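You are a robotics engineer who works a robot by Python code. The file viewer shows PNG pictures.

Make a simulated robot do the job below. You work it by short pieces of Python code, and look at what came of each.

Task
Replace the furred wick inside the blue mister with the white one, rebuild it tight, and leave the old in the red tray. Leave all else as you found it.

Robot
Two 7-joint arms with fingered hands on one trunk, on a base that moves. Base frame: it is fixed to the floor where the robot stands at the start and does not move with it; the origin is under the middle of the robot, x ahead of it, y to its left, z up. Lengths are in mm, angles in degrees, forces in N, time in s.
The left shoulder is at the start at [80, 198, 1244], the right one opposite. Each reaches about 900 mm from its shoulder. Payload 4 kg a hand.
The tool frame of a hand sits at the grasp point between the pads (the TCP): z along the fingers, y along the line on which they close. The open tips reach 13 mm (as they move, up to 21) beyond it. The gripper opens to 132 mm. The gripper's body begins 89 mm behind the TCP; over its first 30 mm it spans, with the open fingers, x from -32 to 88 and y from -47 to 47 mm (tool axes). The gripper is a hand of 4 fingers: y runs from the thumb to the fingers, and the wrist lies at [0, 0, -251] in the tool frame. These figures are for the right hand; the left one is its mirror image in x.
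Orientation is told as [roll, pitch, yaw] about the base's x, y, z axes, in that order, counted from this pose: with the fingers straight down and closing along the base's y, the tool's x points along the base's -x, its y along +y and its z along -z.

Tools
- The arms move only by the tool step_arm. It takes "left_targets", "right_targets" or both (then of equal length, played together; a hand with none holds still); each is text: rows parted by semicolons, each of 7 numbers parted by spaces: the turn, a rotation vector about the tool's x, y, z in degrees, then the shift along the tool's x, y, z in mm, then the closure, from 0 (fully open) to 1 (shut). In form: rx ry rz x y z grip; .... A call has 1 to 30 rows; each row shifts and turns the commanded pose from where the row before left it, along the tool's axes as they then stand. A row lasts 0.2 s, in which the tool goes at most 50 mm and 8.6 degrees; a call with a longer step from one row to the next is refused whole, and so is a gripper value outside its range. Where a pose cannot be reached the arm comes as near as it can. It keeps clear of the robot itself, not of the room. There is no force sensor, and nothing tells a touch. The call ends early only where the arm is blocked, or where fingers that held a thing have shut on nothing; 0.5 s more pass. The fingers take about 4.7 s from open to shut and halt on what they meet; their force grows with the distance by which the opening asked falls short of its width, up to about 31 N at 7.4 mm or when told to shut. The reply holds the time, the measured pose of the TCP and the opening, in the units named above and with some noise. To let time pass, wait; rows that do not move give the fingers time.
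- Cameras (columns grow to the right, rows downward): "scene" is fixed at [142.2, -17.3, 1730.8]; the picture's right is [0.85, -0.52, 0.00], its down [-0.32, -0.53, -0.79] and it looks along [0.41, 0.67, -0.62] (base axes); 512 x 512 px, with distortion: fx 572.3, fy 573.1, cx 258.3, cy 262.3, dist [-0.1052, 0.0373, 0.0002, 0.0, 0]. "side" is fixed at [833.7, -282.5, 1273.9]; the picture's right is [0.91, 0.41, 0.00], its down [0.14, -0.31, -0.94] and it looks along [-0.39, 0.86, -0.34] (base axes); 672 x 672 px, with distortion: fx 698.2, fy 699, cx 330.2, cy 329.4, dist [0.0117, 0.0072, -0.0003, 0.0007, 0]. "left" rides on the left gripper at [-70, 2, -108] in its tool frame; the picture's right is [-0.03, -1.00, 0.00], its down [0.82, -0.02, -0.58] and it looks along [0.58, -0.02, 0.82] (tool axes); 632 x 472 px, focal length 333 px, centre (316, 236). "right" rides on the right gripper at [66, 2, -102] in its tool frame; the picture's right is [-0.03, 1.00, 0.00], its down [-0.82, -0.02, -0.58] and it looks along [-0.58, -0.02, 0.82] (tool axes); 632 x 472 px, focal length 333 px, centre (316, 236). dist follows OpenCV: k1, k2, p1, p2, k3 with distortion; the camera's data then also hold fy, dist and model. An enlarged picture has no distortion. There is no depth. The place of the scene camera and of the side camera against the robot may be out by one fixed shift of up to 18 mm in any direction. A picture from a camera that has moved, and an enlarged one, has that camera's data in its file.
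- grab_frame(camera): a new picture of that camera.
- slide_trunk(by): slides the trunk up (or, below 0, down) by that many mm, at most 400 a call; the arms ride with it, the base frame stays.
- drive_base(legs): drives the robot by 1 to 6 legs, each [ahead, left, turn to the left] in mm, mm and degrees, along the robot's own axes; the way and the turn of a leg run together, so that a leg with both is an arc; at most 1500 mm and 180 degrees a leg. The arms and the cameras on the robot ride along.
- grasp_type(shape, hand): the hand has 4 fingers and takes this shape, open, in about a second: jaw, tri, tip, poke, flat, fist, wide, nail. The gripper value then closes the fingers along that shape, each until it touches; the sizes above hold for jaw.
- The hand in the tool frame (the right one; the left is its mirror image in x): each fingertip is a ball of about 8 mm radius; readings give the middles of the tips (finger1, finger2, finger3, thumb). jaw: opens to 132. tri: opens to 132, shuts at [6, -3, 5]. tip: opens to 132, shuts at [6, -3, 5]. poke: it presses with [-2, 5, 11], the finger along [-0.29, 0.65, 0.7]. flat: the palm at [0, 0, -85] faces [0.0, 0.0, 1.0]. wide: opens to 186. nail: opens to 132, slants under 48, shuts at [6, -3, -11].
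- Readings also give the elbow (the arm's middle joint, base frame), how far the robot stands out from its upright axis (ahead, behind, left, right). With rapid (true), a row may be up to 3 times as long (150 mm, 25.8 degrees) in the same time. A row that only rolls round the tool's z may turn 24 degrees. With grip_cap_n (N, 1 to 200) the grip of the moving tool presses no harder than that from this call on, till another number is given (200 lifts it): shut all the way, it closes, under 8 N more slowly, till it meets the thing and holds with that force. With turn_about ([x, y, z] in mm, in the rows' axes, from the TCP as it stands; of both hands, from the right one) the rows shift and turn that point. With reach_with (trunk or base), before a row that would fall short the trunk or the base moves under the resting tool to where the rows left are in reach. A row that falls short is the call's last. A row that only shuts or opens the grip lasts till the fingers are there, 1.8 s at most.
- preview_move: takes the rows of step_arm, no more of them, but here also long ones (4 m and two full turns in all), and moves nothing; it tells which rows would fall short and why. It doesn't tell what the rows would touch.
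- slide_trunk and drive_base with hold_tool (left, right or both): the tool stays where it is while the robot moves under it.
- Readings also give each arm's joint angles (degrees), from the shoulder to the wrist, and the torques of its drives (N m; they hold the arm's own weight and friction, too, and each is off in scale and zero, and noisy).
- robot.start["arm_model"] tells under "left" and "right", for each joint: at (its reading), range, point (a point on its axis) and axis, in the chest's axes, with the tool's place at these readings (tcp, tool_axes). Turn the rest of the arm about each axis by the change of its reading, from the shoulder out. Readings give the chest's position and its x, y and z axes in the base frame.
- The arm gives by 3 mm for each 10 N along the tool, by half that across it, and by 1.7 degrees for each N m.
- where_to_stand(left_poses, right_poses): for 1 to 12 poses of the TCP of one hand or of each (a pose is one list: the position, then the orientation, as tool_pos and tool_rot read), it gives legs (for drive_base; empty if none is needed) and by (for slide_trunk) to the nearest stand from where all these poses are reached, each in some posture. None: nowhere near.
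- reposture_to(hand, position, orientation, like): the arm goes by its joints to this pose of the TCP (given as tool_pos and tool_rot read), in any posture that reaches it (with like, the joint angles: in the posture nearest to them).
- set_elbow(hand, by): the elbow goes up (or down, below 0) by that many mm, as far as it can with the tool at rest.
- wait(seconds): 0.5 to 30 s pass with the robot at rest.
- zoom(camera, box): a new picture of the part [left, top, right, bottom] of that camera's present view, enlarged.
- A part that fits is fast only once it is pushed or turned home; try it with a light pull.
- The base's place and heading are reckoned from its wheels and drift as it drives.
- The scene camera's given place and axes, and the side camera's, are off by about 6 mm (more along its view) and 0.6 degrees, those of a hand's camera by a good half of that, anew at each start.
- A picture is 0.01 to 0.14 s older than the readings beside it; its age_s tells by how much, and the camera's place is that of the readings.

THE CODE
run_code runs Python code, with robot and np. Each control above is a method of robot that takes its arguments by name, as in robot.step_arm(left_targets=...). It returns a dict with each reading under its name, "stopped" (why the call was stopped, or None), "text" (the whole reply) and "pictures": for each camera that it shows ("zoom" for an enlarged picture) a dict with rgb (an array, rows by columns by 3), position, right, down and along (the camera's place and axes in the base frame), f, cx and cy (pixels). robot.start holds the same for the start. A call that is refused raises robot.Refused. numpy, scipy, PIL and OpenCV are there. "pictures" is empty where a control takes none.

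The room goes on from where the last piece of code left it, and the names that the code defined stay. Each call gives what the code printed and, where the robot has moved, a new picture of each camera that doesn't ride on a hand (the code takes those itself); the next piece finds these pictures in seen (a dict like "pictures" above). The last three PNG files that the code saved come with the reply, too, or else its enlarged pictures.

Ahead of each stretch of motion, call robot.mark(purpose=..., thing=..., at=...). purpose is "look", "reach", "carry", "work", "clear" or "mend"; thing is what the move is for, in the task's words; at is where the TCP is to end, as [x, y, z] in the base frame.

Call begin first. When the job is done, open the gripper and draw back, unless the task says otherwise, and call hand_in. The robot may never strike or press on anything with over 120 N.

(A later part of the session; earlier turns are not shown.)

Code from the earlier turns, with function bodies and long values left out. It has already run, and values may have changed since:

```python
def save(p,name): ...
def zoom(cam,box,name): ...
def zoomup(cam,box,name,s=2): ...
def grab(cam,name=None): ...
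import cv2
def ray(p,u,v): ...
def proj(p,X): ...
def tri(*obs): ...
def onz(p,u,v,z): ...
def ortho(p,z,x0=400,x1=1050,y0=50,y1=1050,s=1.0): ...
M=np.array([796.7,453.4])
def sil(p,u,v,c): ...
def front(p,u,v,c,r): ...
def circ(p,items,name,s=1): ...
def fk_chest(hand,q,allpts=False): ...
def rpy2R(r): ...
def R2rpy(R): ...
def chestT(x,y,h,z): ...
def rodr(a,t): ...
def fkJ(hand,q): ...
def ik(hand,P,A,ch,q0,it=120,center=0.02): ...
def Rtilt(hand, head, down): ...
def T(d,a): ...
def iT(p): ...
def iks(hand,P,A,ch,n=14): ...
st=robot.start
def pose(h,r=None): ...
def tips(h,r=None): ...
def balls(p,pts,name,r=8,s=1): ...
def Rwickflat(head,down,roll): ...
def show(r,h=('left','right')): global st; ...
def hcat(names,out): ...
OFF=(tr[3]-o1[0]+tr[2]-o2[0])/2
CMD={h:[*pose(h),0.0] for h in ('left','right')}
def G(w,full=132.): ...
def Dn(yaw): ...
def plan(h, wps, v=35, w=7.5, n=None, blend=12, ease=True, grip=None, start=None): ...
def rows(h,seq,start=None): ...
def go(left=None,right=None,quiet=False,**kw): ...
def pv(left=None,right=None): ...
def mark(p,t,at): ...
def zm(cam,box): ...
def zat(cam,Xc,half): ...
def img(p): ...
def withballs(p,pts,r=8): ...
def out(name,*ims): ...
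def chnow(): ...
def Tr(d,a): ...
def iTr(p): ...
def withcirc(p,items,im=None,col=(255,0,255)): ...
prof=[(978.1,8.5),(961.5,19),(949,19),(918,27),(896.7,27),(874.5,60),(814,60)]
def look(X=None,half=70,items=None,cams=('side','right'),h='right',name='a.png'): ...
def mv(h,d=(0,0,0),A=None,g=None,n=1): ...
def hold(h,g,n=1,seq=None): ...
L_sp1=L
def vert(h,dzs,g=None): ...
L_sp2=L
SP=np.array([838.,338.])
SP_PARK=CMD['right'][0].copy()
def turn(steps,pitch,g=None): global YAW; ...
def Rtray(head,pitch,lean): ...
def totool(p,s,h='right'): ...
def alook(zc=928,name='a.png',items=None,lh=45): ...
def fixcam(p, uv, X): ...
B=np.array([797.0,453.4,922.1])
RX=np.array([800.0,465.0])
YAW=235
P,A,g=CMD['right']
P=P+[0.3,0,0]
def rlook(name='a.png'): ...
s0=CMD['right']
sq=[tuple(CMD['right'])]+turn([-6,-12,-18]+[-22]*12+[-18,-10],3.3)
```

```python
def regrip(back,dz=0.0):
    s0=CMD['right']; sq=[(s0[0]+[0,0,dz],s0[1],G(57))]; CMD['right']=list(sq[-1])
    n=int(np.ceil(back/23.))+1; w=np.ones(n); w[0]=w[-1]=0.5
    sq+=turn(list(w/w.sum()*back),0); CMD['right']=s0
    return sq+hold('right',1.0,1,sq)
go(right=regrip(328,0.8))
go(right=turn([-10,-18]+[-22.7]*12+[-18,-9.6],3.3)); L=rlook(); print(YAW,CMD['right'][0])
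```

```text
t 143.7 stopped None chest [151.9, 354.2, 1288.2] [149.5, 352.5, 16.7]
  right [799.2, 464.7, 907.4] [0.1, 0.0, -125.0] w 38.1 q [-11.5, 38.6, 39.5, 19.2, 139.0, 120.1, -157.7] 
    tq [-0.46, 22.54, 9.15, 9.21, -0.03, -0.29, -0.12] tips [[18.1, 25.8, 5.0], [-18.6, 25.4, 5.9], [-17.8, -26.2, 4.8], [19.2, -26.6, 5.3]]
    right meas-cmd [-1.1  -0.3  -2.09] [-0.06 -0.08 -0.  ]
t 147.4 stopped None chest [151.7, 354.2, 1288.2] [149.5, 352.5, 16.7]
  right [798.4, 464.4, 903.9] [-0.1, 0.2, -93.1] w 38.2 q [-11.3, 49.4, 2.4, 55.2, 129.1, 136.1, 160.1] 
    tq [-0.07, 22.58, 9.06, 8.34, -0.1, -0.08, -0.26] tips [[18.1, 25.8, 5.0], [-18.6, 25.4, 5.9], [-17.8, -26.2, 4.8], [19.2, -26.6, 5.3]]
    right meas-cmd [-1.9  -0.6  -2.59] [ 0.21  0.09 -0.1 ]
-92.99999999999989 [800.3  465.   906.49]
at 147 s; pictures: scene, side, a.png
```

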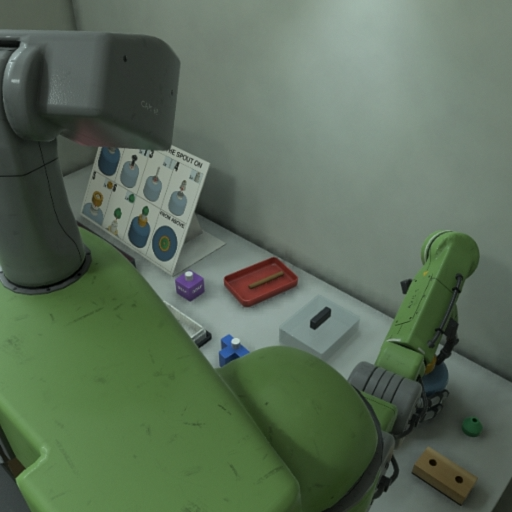

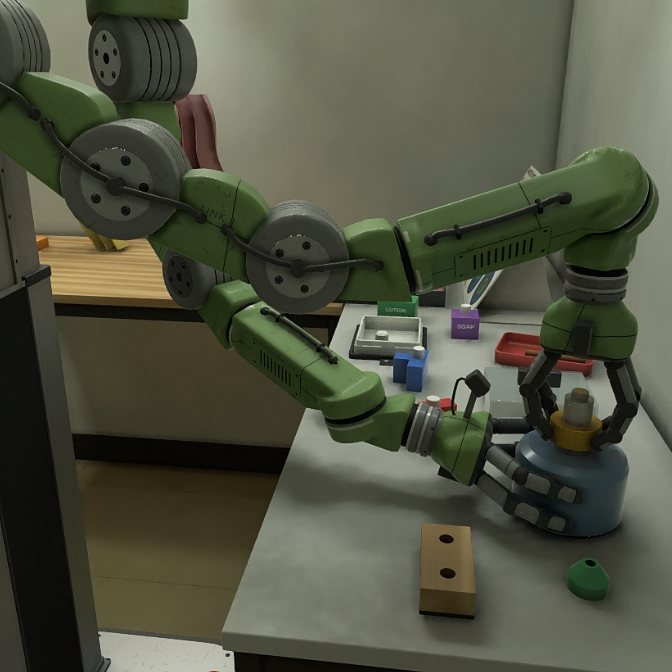

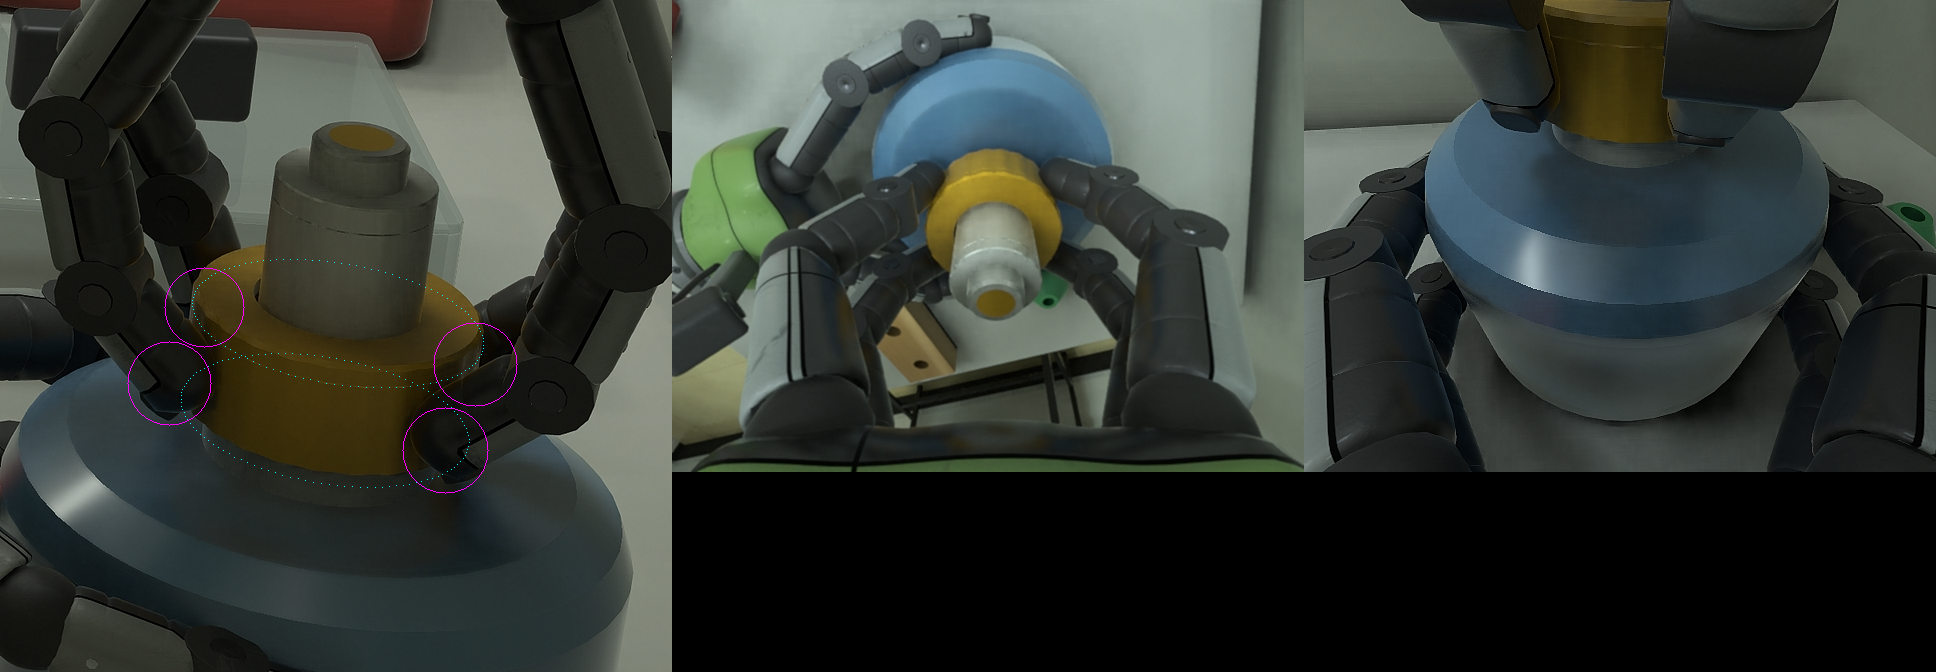

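```python
go(right=regrip(328,2.0),grip_cap_n=200)
r=go(right=turn([-10,-18]+[-22]*6+[-18,-12],3.3))
tot=656+190
while YAW>-90 and abs(r['right_joint torques'][6]+0.21)<0.2 and not r['stopped']:
    r=go(right=turn([-6,-6],3.3)); tot+=12; print('TOTAL',tot,'left tq',r['left_joint torques'],r['left_tool_rot'])
L=rlook(); print(YAW,CMD['right'][0])
```

```text
t 153.1 stopped None chest [152.0, 354.2, 1288.2] [149.5, 352.5, 16.7]
  right [799.8, 464.4, 906.2] [-0.2, -0.1, -124.9] w 36.0 q [-11.5, 38.9, 38.7, 19.7, 139.1, 120.0, -157.7] 
    tq [-0.42, 23.59, 10.06, 9.23, -0.03, -0.09, -0.19] tips [[17.5, 25.3, 4.8], [-18.3, 24.7, 5.2], [-17.8, -26.2, 4.8], [19.3, -24.0, 5.0]]
    right meas-cmd [-0.5  -0.6  -2.29] [0.03 0.22 0.1 ]
t 156.0 stopped None chest [152.3, 354.3, 1288.2] [149.5, 352.5, 16.8]
  right [797.8, 463.8, 904.9] [0.2, 0.1, 45.0] w 36.4 q [-11.4, 44.1, 15.5, 45.5, 131.2, 132.8, 24.3] 
    tq [-0.26, 26.0, 10.89, 10.35, -0.13, -0.25, -0.17] tips [[17.5, 25.3, 4.8], [-18.3, 24.7, 5.2], [-17.3, -24.7, 4.7], [19.1, -23.6, 3.9]]
    right meas-cmd [-2.5  -1.2  -1.85] [ 0.07  0.21 -0.  ]
t 156.8 stopped None chest [152.4, 354.4, 1288.1] [149.5, 352.5, 16.8]
  right [797.7, 463.9, 905.0] [-0.2, 0.1, 33.0] w 36.4 q [-11.6, 44.4, 14.3, 46.8, 130.6, 133.3, 36.0] 
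    tq [0.02, 28.29, 11.72, 11.55, -0.23, -0.14, -0.2] tips [[17.5, 25.3, 4.8], [-18.3, 24.7, 5.2], [-17.3, -24.7, 4.7], [19.1, -23.6, 3.9]]
    right meas-cmd [-2.6  -1.1  -1.64] [-0.22 -0.03  0.  ]
TOTAL 858 left tq [-0.77, 10.1, 11.67, 6.22, -0.25, 0.19, 0.03] [-0.3, -78.1, 7.3]
t 157.6 stopped None chest [151.3, 354.9, 1286.8] [149.5, 352.5, 16.7]
  right [797.8, 463.9, 904.7] [0.0, 0.3, 21.1] w 35.8 q [-11.4, 45.2, 12.7, 47.6, 130.5, 133.8, 47.6] 
    tq [-0.07, 28.73, 12.51, 12.12, -0.17, -0.26, -0.16] tips [[17.5, 25.3, 4.8], [-17.6, 25.0, 3.9], [-17.5, -24.8, 4.2], [19.7, -24.6, 4.2]]
    right meas-cmd [-2.5  -1.1  -1.83] [-0.11  0.28  0.1 ]
TOTAL 870 left tq [-0.71, 10.36, 11.32, 5.83, -0.29, 0.02, 0.07] [-0.3, -78.1, 7.3]
t 158.5 stopped None chest [150.9, 354.8, 1286.9] [149.5, 352.5, 16.7]
  right [797.7, 463.8, 904.5] [-0.1, 0.1, 9.1] w 36.4 q [-11.5, 45.6, 11.4, 48.8, 130.2, 134.0, 59.4] 
    tq [-0.17, 27.02, 11.93, 10.86, -0.16, -0.42, -0.19] tips [[17.5, 25.3, 4.8], [-17.9, 25.5, 5.2], [-17.5, -24.8, 4.2], [19.1, -23.9, 4.2]]
    right meas-cmd [-2.6  -1.2  -1.92] [-0.11  0.08  0.1 ]
TOTAL 882 left tq [-0.58, 10.75, 11.3, 5.95, -0.36, 0.08, 0.05] [-0.3, -78.1, 7.3]
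t 159.4 stopped None chest [151.1, 355.0, 1286.8] [149.5, 352.5, 16.8]
  right [797.7, 463.9, 904.4] [0.0, 0.3, -2.8] w 36.4 q [-11.4, 46.1, 10.2, 49.7, 130.0, 134.5, 71.0] 
    tq [0.28, 27.88, 12.24, 11.9, -0.31, -0.24, -0.11] tips [[17.5, 25.3, 4.8], [-17.9, 25.3, 4.3], [-17.5, -24.8, 4.2], [19.1, -23.9, 4.2]]
    right meas-cmd [-2.6  -1.1  -1.91] [0.02 0.3  0.2 ]
TOTAL 894 left tq [-0.22, 9.72, 11.41, 6.1, -0.25, -0.03, 0.1] [-0.3, -78.1, 7.2]
t 160.3 stopped None chest [151.2, 355.0, 1286.8] [149.5, 352.5, 16.8]
  right [797.7, 463.9, 904.4] [-0.1, 0.0, -14.4] w 36.4 q [-11.5, 46.4, 9.1, 50.8, 129.6, 134.8, 82.3] 
    tq [0.39, 28.0, 12.03, 12.0, -0.31, -0.39, -0.04] tips [[17.5, 25.3, 4.8], [-17.9, 25.3, 4.3], [-17.5, -24.8, 4.2], [19.1, -23.9, 4.2]]
    right meas-cmd [-2.6 -1.1 -1.8] [-0.1   0.03  0.6 ]
TOTAL 906 left tq [-0.64, 10.67, 11.02, 5.68, -0.29, 0.2, 0.09] [-0.3, -78.2, 7.1]
t 161.2 stopped None chest [150.8, 355.4, 1286.9] [149.5, 352.5, 16.8]
  right [798.4, 464.0, 903.8] [-0.1, 0.2, -24.5] w 36.8 q [-11.4, 46.9, 8.0, 51.4, 129.7, 135.0, 92.2] 
    tq [0.95, 26.95, 11.56, 10.91, -0.3, 0.87, 1.05] tips [[18.1, 24.1, 4.4], [-17.9, 25.3, 4.3], [-17.5, -24.8, 4.2], [18.1, -25.7, 3.6]]
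    right meas-cmd [-1.9  -1.   -2.29] [-0.    0.22  2.5 ]
TOTAL 918 left tq [-1.28, 9.79, 11.5, 6.16, -0.03, 0.43, 0.34] [-0.4, -78.1, 5.1]
-26.99999999999983 [800.3  465.   906.09]
at 161 s; pictures: scene, side, a.png
```

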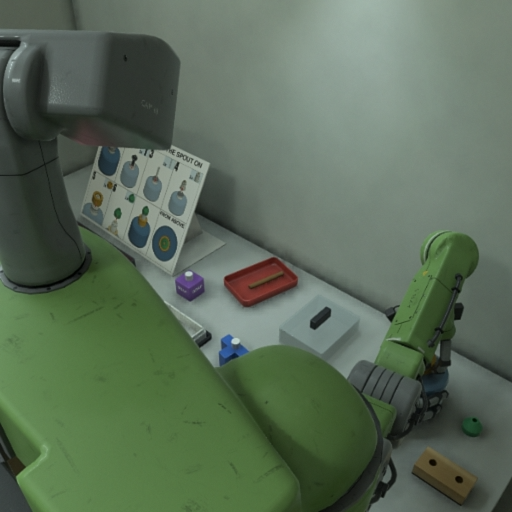

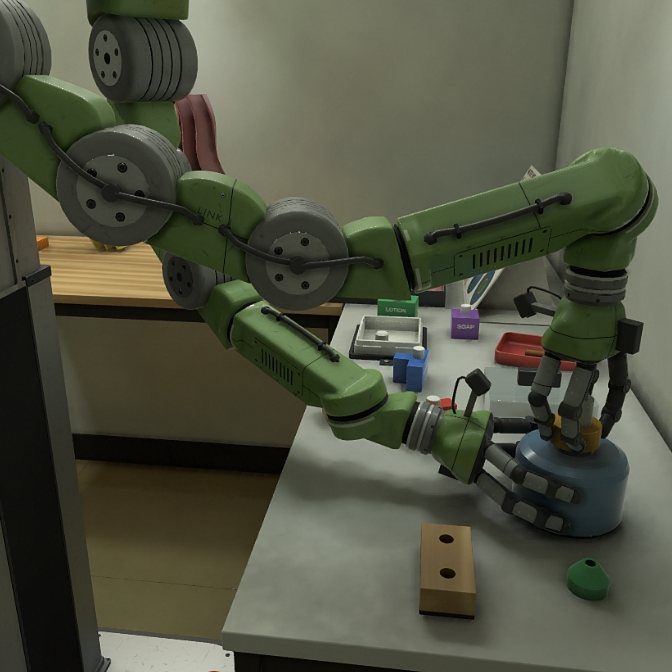

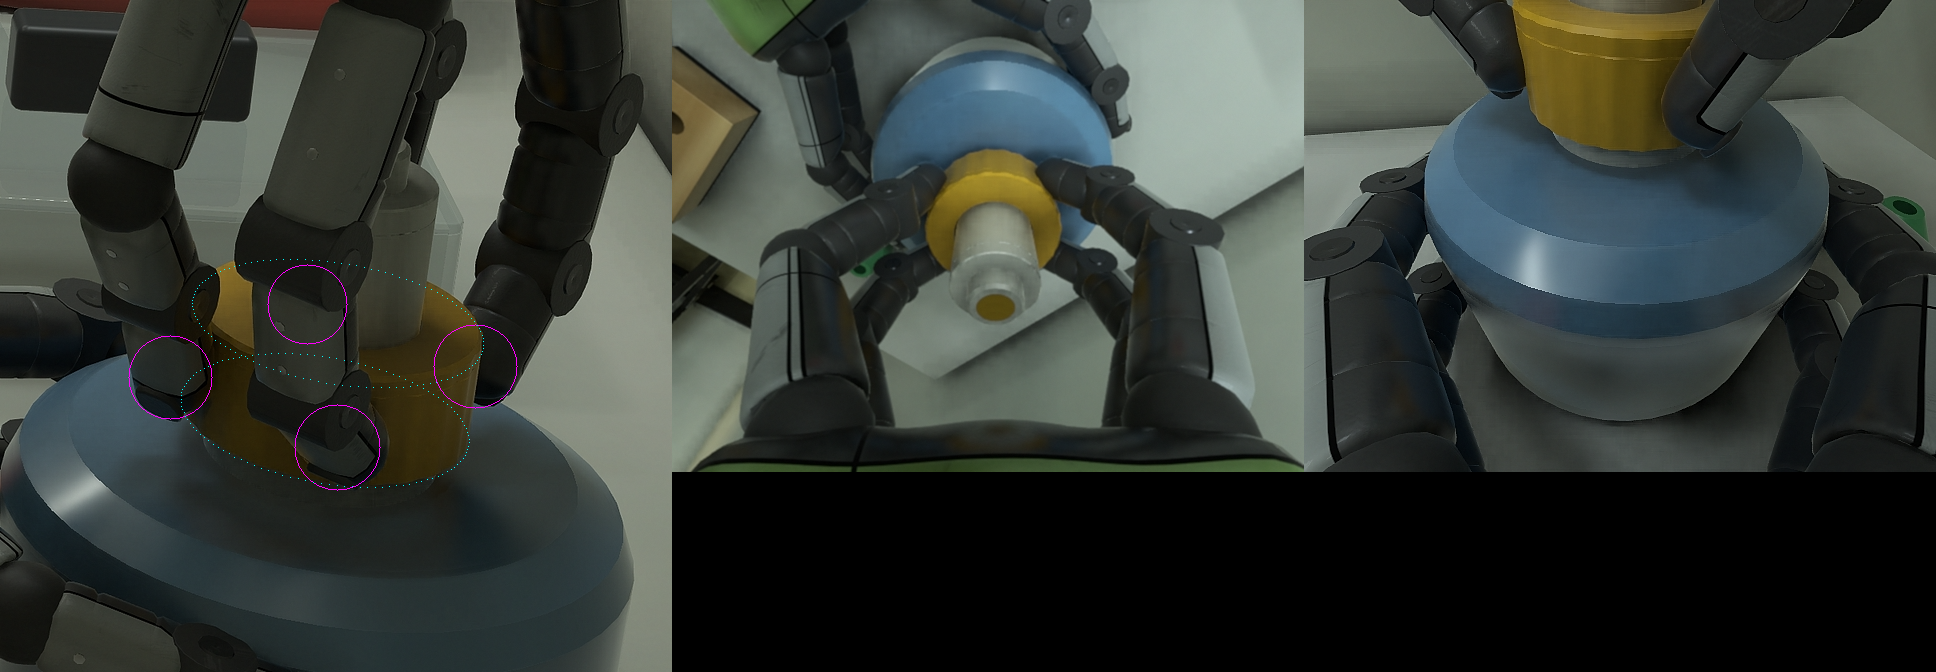

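```python
sps=zat('side',[833,325,825],56); spc=zat('scene',[833,325,825],43)
P,A,g=CMD['right']
sq=[(P,Dn(-22),G(57))]
sq+=plan('right',[(P+[0,0,55],Dn(-30)),([806,448,984],Dn(-45)),([*(SP+[-6,18]),962],Dn(-78)),([*SP,900],Dn(-90)),(SP_PARK+[-0.3,-0.3,0.3],None)],v=28,blend=8,grip=G(57),start=sq[-1])
sq=[(p_,a_,G(57) if i<4 else G(38)) for i,(p_,a_,g_) in enumerate(sq)]
r=pv(right=sq)
mark('reach','green spout',sq[-1][0]); go(right=sq); print(st['left_tool_rot'])
L=look(items=[(SP-OFF[:2]-1.8,811,19),(SP-OFF[:2]-1.8,840,8.5)],cams=('side','right'))
out('b.png',withcirc(zat('scene',[*M,925],43),[(B,957.4,6),(M,918,27),(M,896.7,27),(M,874.5,59.5)]),grab('left'))
```

```text
16 rows: every row is in reach
right fingertips at the last pose, as now bent (base frame): [[860.0, 354.0, 811.0], [861.0, 318.0, 812.0], [811.0, 318.0, 812.0], [811.0, 354.0, 812.0]]
t 165.4 stopped None chest [150.8, 354.4, 1288.6] [149.5, 352.5, 16.7]
  right [836.2, 336.5, 814.8] [-0.2, 0.0, -89.7] w 37.4 q [1.8, 48.7, -6.7, 53.1, 140.8, 117.1, 155.4] 
    tq [-0.2, 22.86, 8.87, 8.53, -0.01, -0.26, -0.17] tips [[18.2, 27.1, 5.3], [-18.4, 27.6, 5.2], [-17.7, -26.5, 5.1], [18.5, -27.3, 4.8]]
    right meas-cmd [-1.5 -1.2 -3.3] [-0.   0.2  0.3]
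[-0.4, -78.1, 6.7]
at 165 s; pictures: scene, side, a.png, b.png
```

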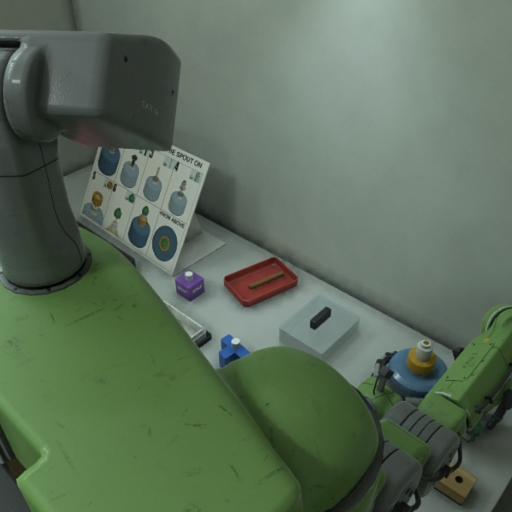

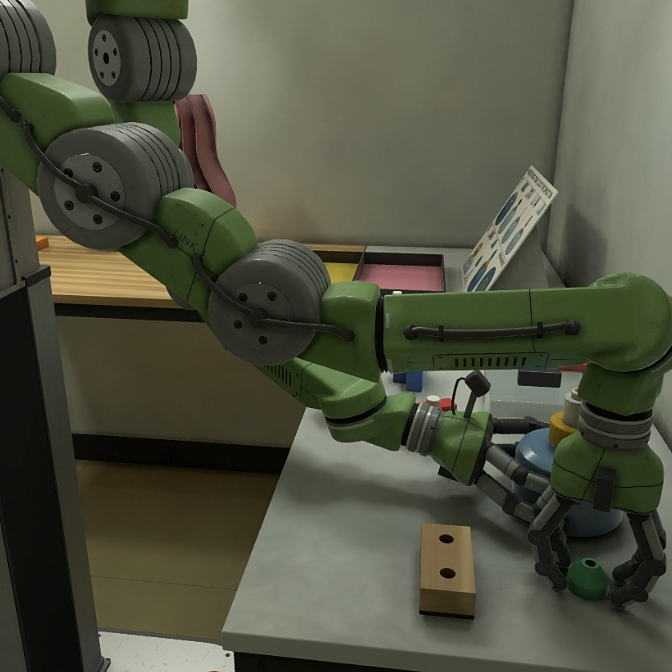

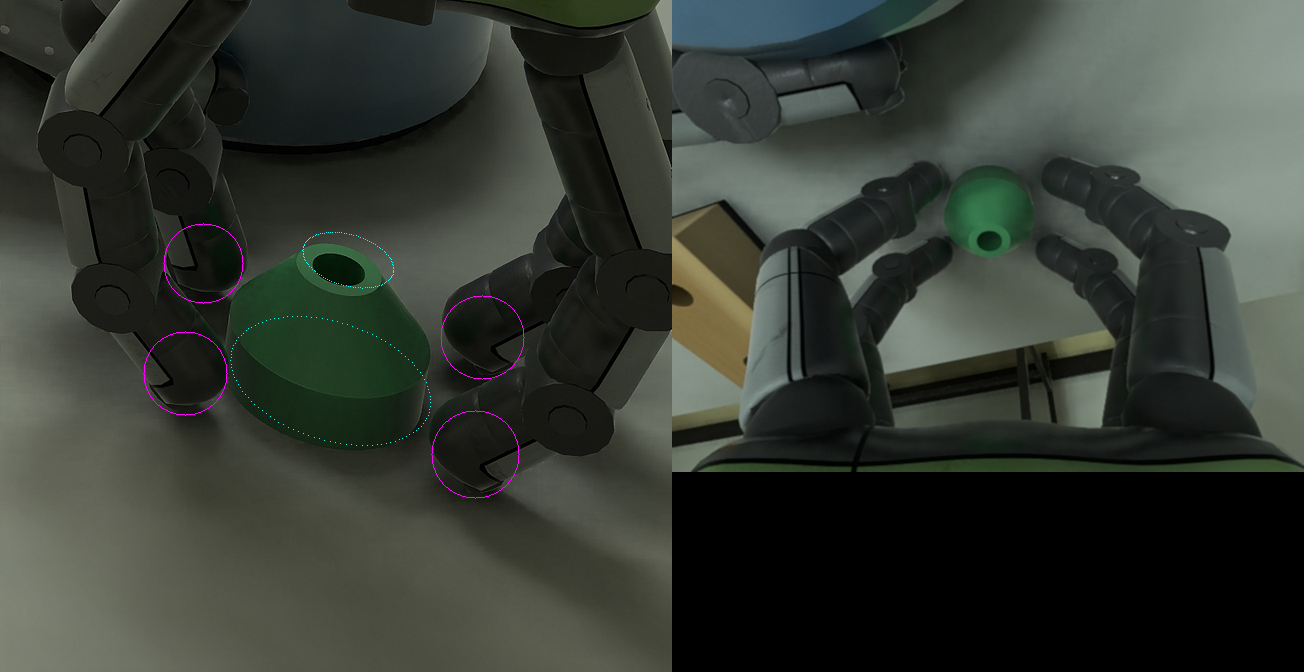

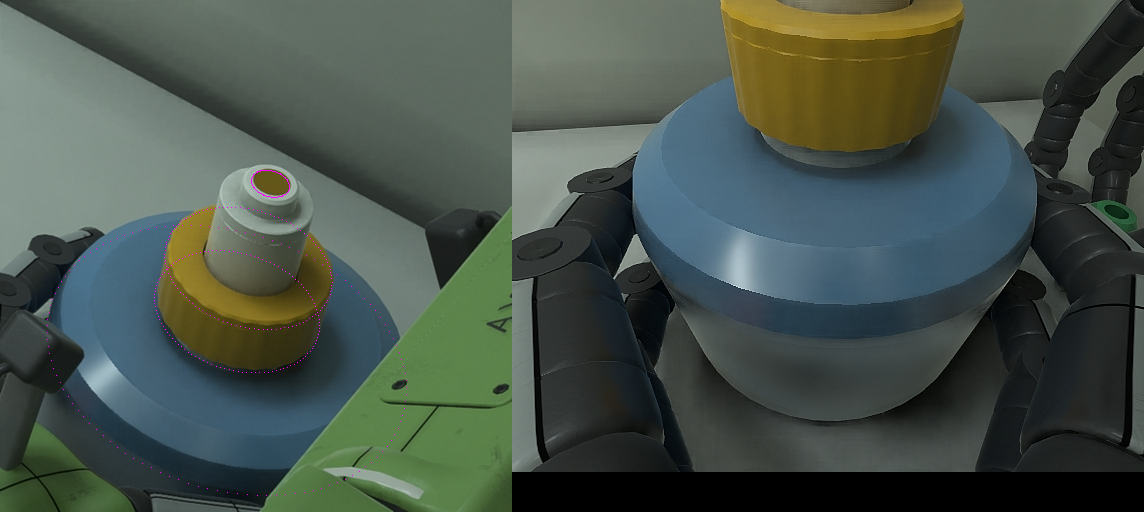

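```python
sq=mv('right',(-1.0,1.6,0),g=G(32)); sq+=hold('right',1.0,1,sq)
go(right=sq,grip_cap_n=12)
L=look(cams=('side','right'),name='b.png')
if 10<st['right_grip_width']<24:
    P=CMD['right'][0]
    sq=plan('right',[(P+[0,0,55],None),([*(SP+[-5,14]),952],None),([806,440,984],None),([800.8,463,982],None),([800.7,464.8,970],None)],v=28,blend=8)
    r=pv(right=sq); mark('carry','green spout',[800.7,464.8,953]); go(right=sq)
    L=look(X=[*M,960],half=56,items=[(B,957.4,6),(B,962.5,19),(B,991.6,8.5)])
```

```text
t 167.0 stopped None chest [150.9, 354.4, 1288.6] [149.5, 352.5, 16.7]
  right [835.1, 335.7, 815.2] [-0.2, 0.0, -89.7] w 19.3 q [1.6, 48.5, -6.6, 53.4, 140.7, 117.2, 155.5] 
    tq [-0.11, 22.02, 8.42, 8.95, -0.08, -0.09, -0.23] tips [[17.7, 14.8, 4.0], [-18.3, 14.5, 4.1], [-18.1, -16.1, 3.9], [18.7, -15.0, 3.5]]
    right meas-cmd [-1.6 -3.6 -2.9] [-0.   0.2  0.3]
11 rows: every row is in reach
right fingertips at the last pose, as now bent (base frame): [[814.0, 481.0, 964.0], [813.0, 445.0, 964.0], [783.0, 445.0, 964.0], [784.0, 482.0, 964.0]]
t 169.8 stopped None chest [150.8, 354.7, 1288.6] [149.5, 352.5, 16.7]
  right [799.4, 464.2, 968.2] [-0.1, 0.1, -90.2] w 19.2 q [-11.3, 52.1, 4.9, 58.3, 115.2, 153.7, 143.4] 
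    tq [-0.04, 22.6, 9.29, 8.85, -0.06, -0.14, -0.21] tips [[17.7, 14.8, 4.0], [-17.4, 14.5, 3.6], [-18.1, -16.1, 3.9], [18.7, -15.0, 3.5]]
    right meas-cmd [-1.3 -0.6 -1.8] [ 0.1  0.1 -0.2]
at 170 s; pictures: scene, side, b.png, a.png
```

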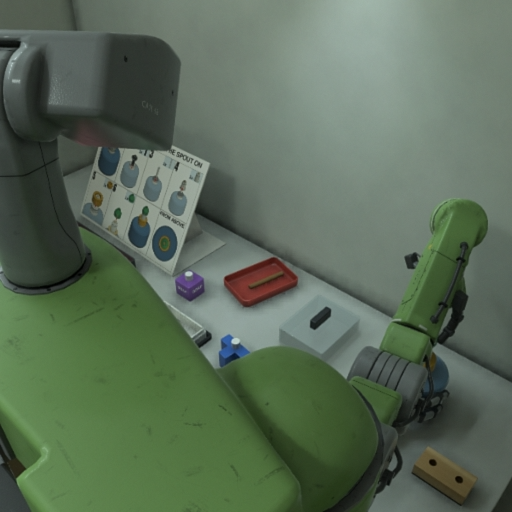

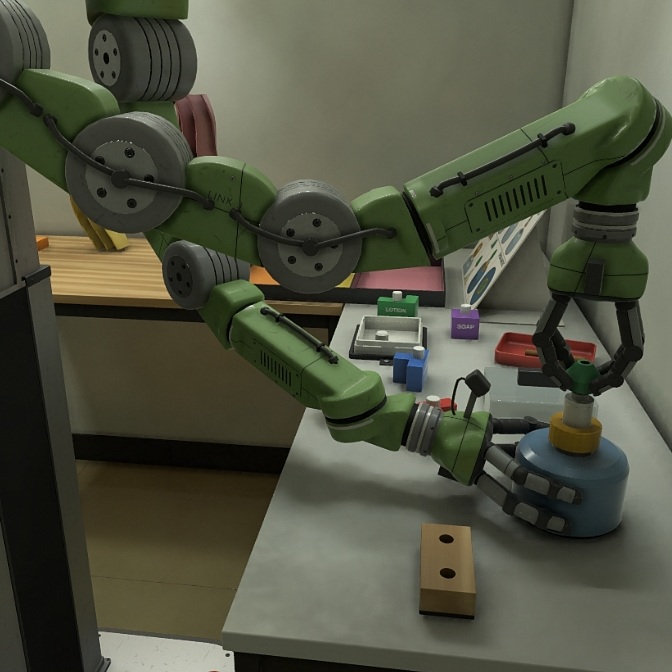

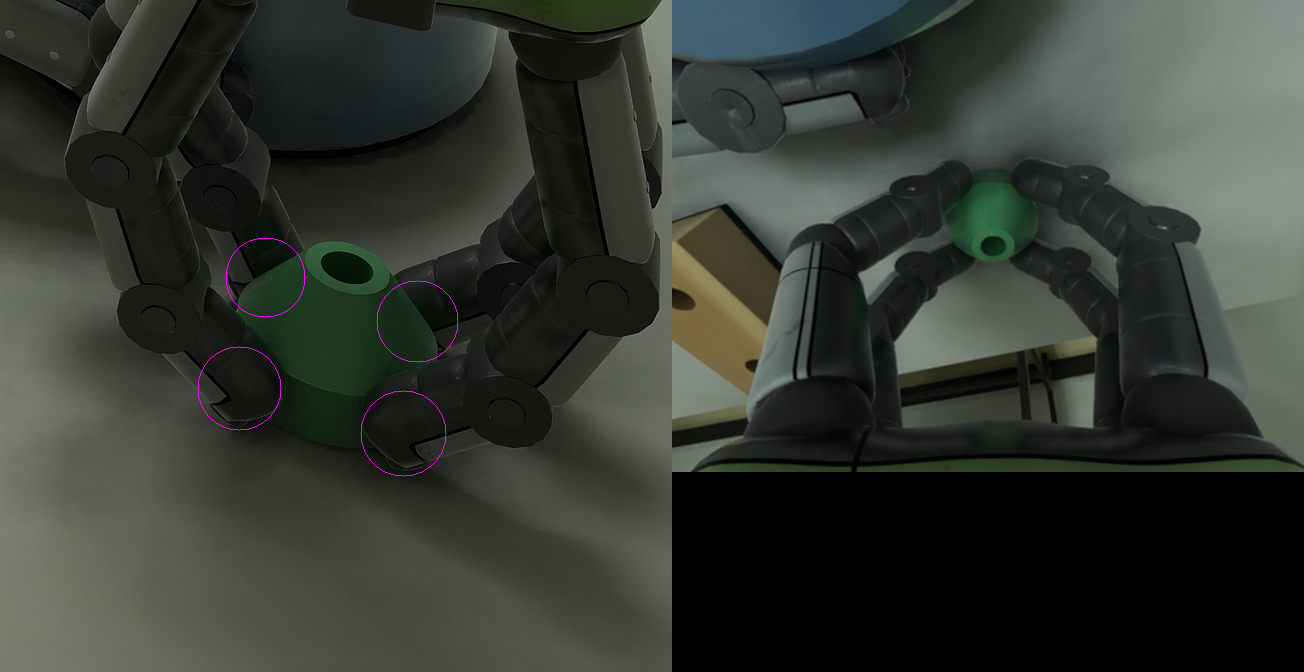

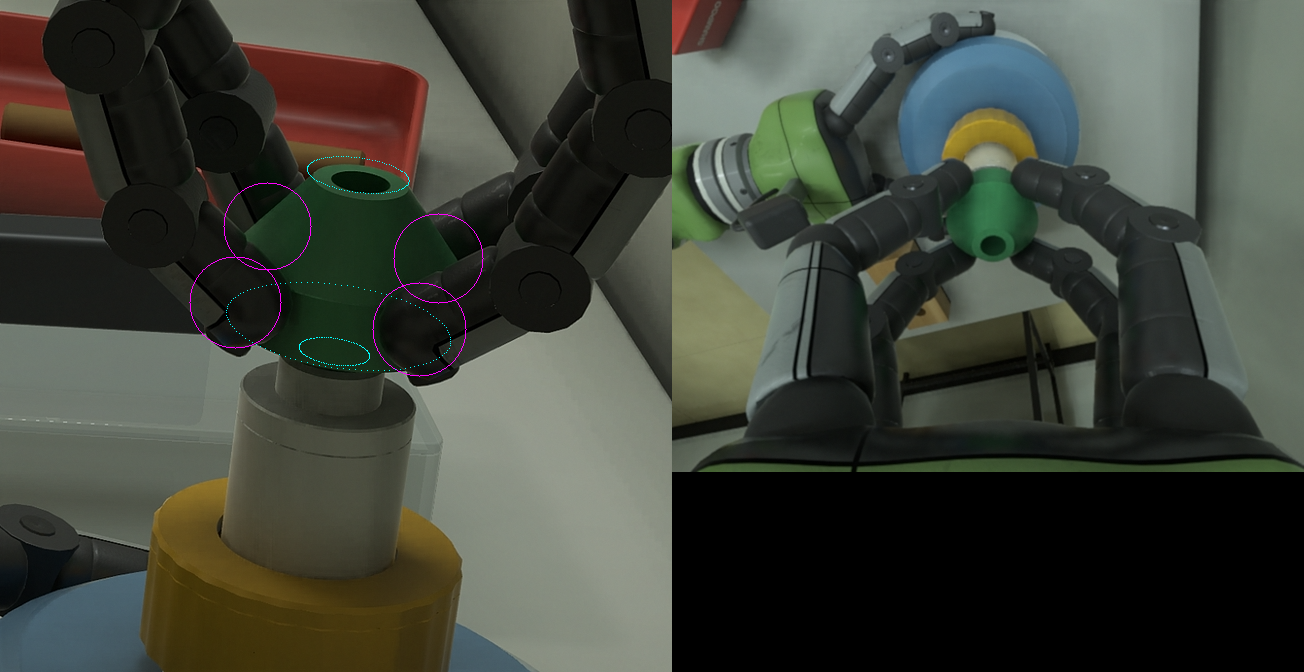

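```python
def crop(p,box,s):
    im=img(p)[box[1]:box[3],box[0]:box[2]]; return cv2.resize(im,None,fx=s,fy=s,interpolation=cv2.INTER_CUBIC)
def feats(p):
    im=img(p).astype(float); col=im[:,316:325].mean(1); yel=col[:,0]-col[:,2]
    v=next(i for i in range(70,160) if yel[i]>15); v=v-(yel[v]-15)/(yel[v]-yel[v-1])
    sub=im[225:270,300:345]; m=(sub[...,1]<0.55*np.median(sub[...,1]))&(sub[...,1]>sub[...,0]*1.3)
    n,lab,stt,cen=cv2.connectedComponentsWithStats(m.astype(np.uint8)); k=1+np.argmax(stt[1:,4])
    return v,cen[k]+[300,225]
res=[]
for LL,ztop in ((L_sp1,978.1),(L_sp2,1005.8),(L,sil(L['side'],360.5,182,M)[1])):
    p=LL['right']; v,c=feats(p); q=dict(p); q['position']=p['position']-OFF+[0,-4,-6]
    e=onz(q,320,v,896.7); s=onz(q,*c,ztop); print(round(v,1),c,ztop,'spout - ring edge',(s-e)[:2],pose('right',p['st'])[0])
out('a.png',*[crop(LL['right'],(250,90,390,280),3) for LL in (L_sp1,L_sp2,L)])
```

```text
112.2 [321.88 249.99] 978.1 spout - ring edge [ -0.6  -17.74] [799.  462.7 952.4]
100.3 [320.58 252.49] 1005.8 spout - ring edge [ -1.31 -17.52] [798.2 463.5 979.3]
108.0 [320.36 245.16] 990.2 spout - ring edge [ -0.93 -16.67] [799.4 464.2 968.2]
at 170 s; pictures: a.png
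```

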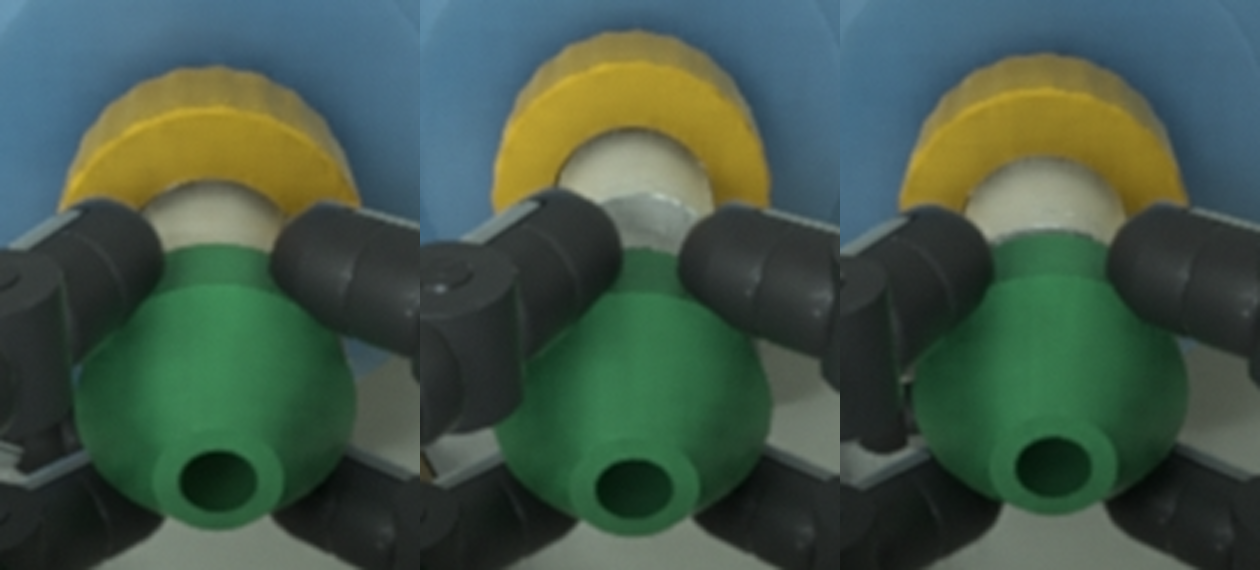

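```python
P,A,g=CMD['right']; P=P+[-0.7,-0.7,0]
sq=[(P+[0,0,dz],A,g) for dz in (-2,-4.5,-7,-9.5,-12,-13.5)]
mark('work','green spout (click on)',sq[-1][0]); go(right=sq,grip_cap_n=20)
def slook(name='a.png'):
    L=look(X=[*M,960],half=56,items=[(M,949,19),(M,961.5,19),(M,978.1,8.5)],name=name); print(feats(L['right'])); return L
L=slook()
```

```text
t 171.5 stopped None chest [150.7, 354.7, 1288.6] [149.5, 352.5, 16.7]
  right [797.2, 463.4, 955.0] [-0.1, 0.1, -90.2] w 18.9 q [-11.4, 51.3, 3.5, 59.4, 117.5, 151.0, 145.7] 
    tq [-0.64, 21.96, 7.93, 7.45, -0.01, -0.12, -0.18] tips [[17.7, 14.8, 4.0], [-18.2, 14.1, 3.4], [-18.0, -15.6, 2.9], [19.3, -13.9, 4.8]]
    right meas-cmd [-2.8 -0.7 -1.5] [ 0.1  0.1 -0.2]
(np.float64(112.92170818505338), array([320.64, 245.7 ]))
at 172 s; pictures: scene, side, a.png
```

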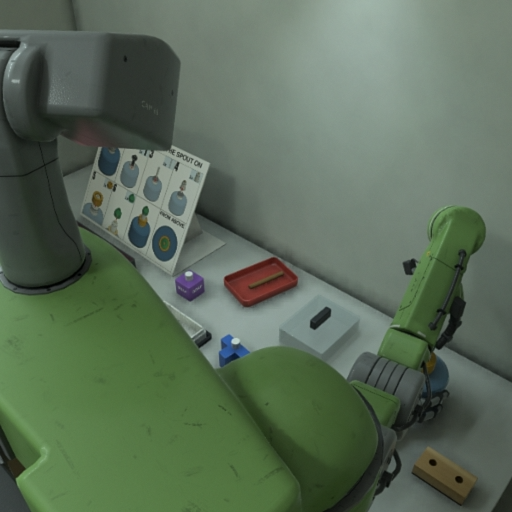

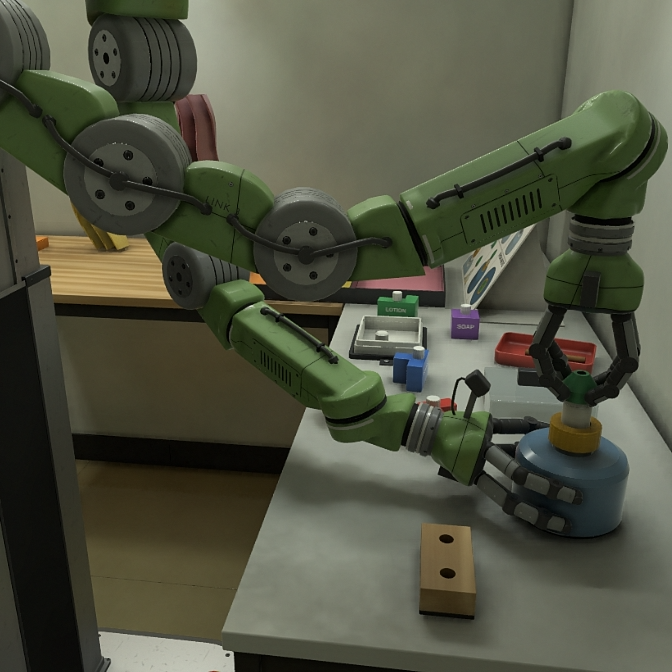

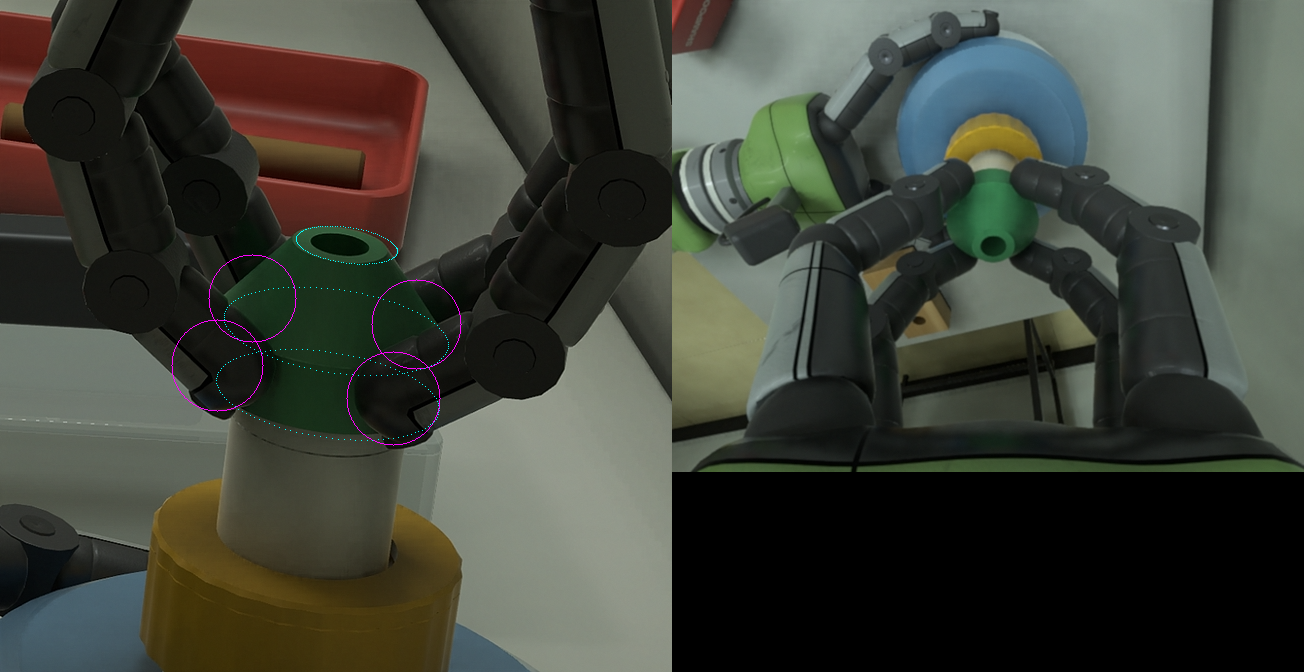

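```python
P,A,g=CMD['right']; P=P+[0.9,0,0]; SPZ=P.copy()
go(right=[(P+[0,0,dz],A,g) for dz in (-1,-2.5,-4,-5.5)])
L=slook()
```

```text
t 172.8 stopped None chest [150.0, 353.6, 1287.7] [149.5, 352.5, 16.7]
  right [800.7, 463.5, 952.8] [0.2, 0.2, -90.4] w 19.5 q [-11.3, 52.2, 2.4, 58.9, 118.9, 149.1, 147.3] 
    tq [-0.39, 18.37, 5.9, 5.18, -0.06, -0.47, -0.21] tips [[18.3, 13.5, 4.4], [-18.2, 14.1, 3.4], [-18.0, -15.6, 2.9], [18.5, -15.3, 4.6]]
    right meas-cmd [-0.2 -0.6  1.8] [ 0.2 -0.2 -0.4]
(np.float64(114.63636363636364), array([320.29, 246.25]))
at 173 s; pictures: scene, side, a.png
```

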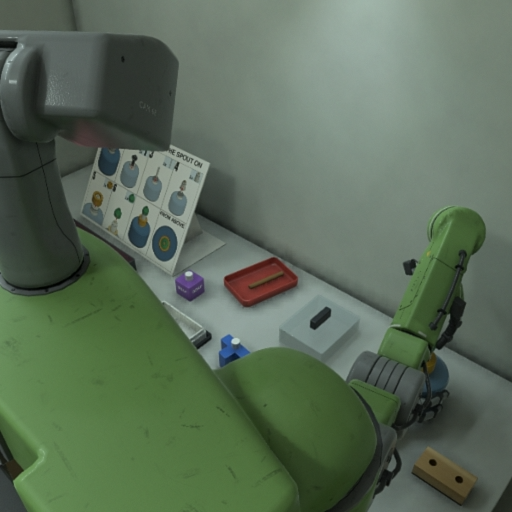

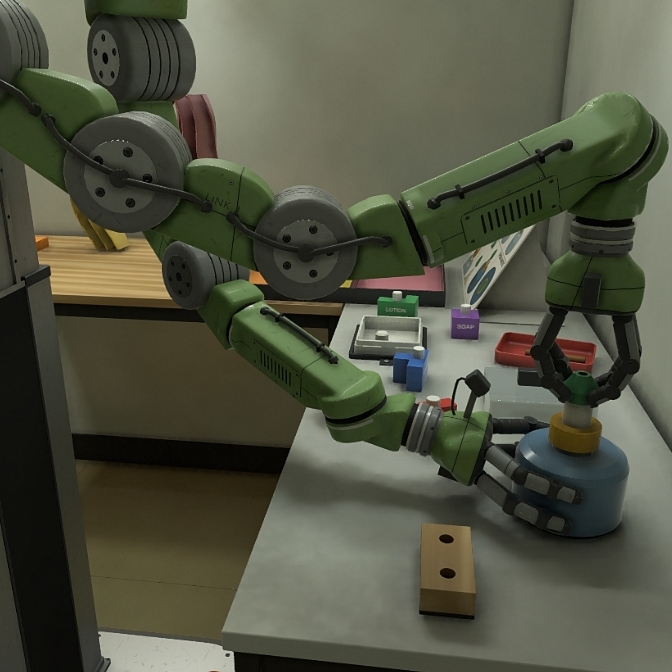

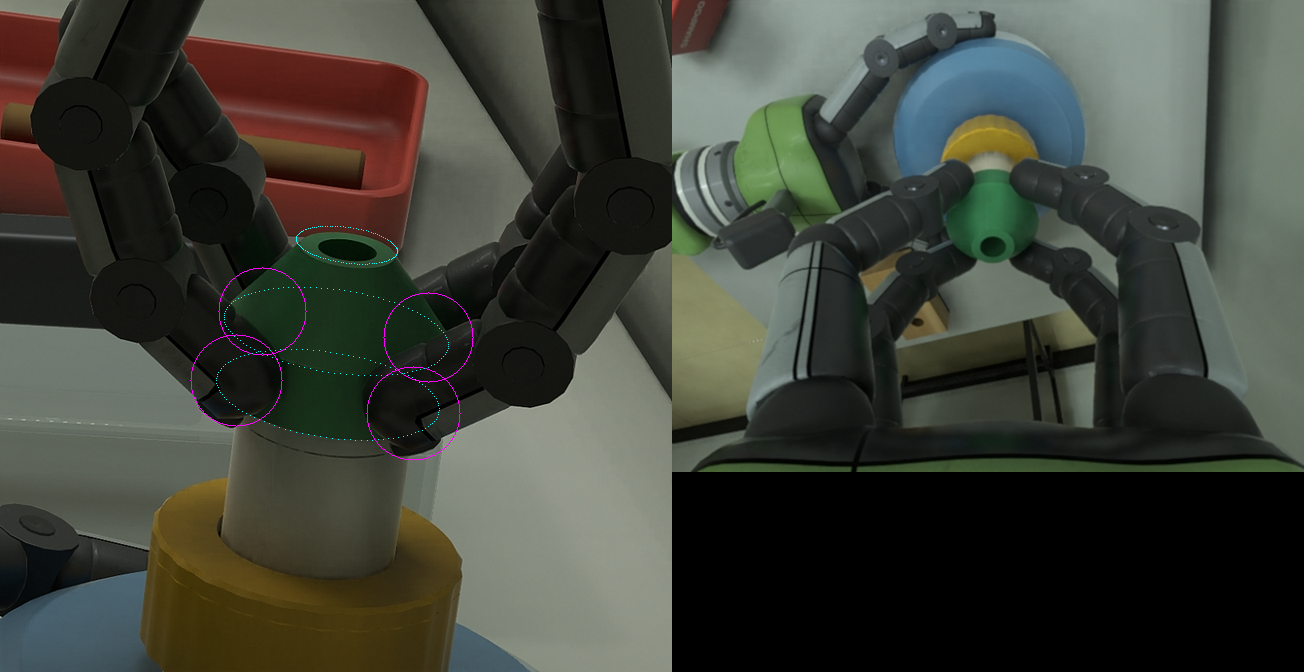

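```python
P,A,g=CMD['right']
go(right=[(P+[-0.2,0,dz],A,g) for dz in (-1.8,-3.5)])
L=slook('a.png')
go(right=[(SPZ+[-0.2,0,dz],A,g) for dz in (-5,-1.5,0.5,1.5)])
L=slook('b.png')
```

```text
t 173.7 stopped None chest [149.4, 353.7, 1287.9] [149.5, 352.5, 16.7]
  right [800.9, 463.5, 952.4] [0.3, 0.3, -90.4] w 19.8 q [-11.3, 52.2, 2.2, 59.0, 119.4, 148.6, 147.7] 
    tq [0.02, 14.89, 4.41, 3.54, -0.11, -0.68, -0.2] tips [[18.3, 13.5, 4.4], [-18.2, 14.1, 3.4], [-18.0, -15.6, 2.9], [18.5, -15.3, 4.6]]
    right meas-cmd [ 0.2 -0.6  4.9] [ 0.3 -0.3 -0.4]
(np.float64(114.97931034482758), array([319.86, 246.84]))
t 175.0 stopped None chest [151.9, 353.1, 1288.3] [149.5, 352.5, 16.8]
  right [800.3, 462.3, 953.7] [0.0, 0.2, -90.2] w 19.5 q [-11.3, 51.8, 3.2, 59.0, 117.8, 150.6, 146.0] 
    tq [-0.31, 24.55, 9.82, 9.65, -0.16, -0.31, -0.22] tips [[18.3, 13.5, 4.4], [-18.2, 14.1, 3.4], [-18.0, -15.6, 2.9], [18.5, -15.3, 4.6]]
    right meas-cmd [-0.4 -1.8 -4.3] [ 0.2 -0.  -0.2]
(np.float64(112.67765567765568), array([320.22, 245.84]))
at 175 s; pictures: scene, side, a.png, b.png
```

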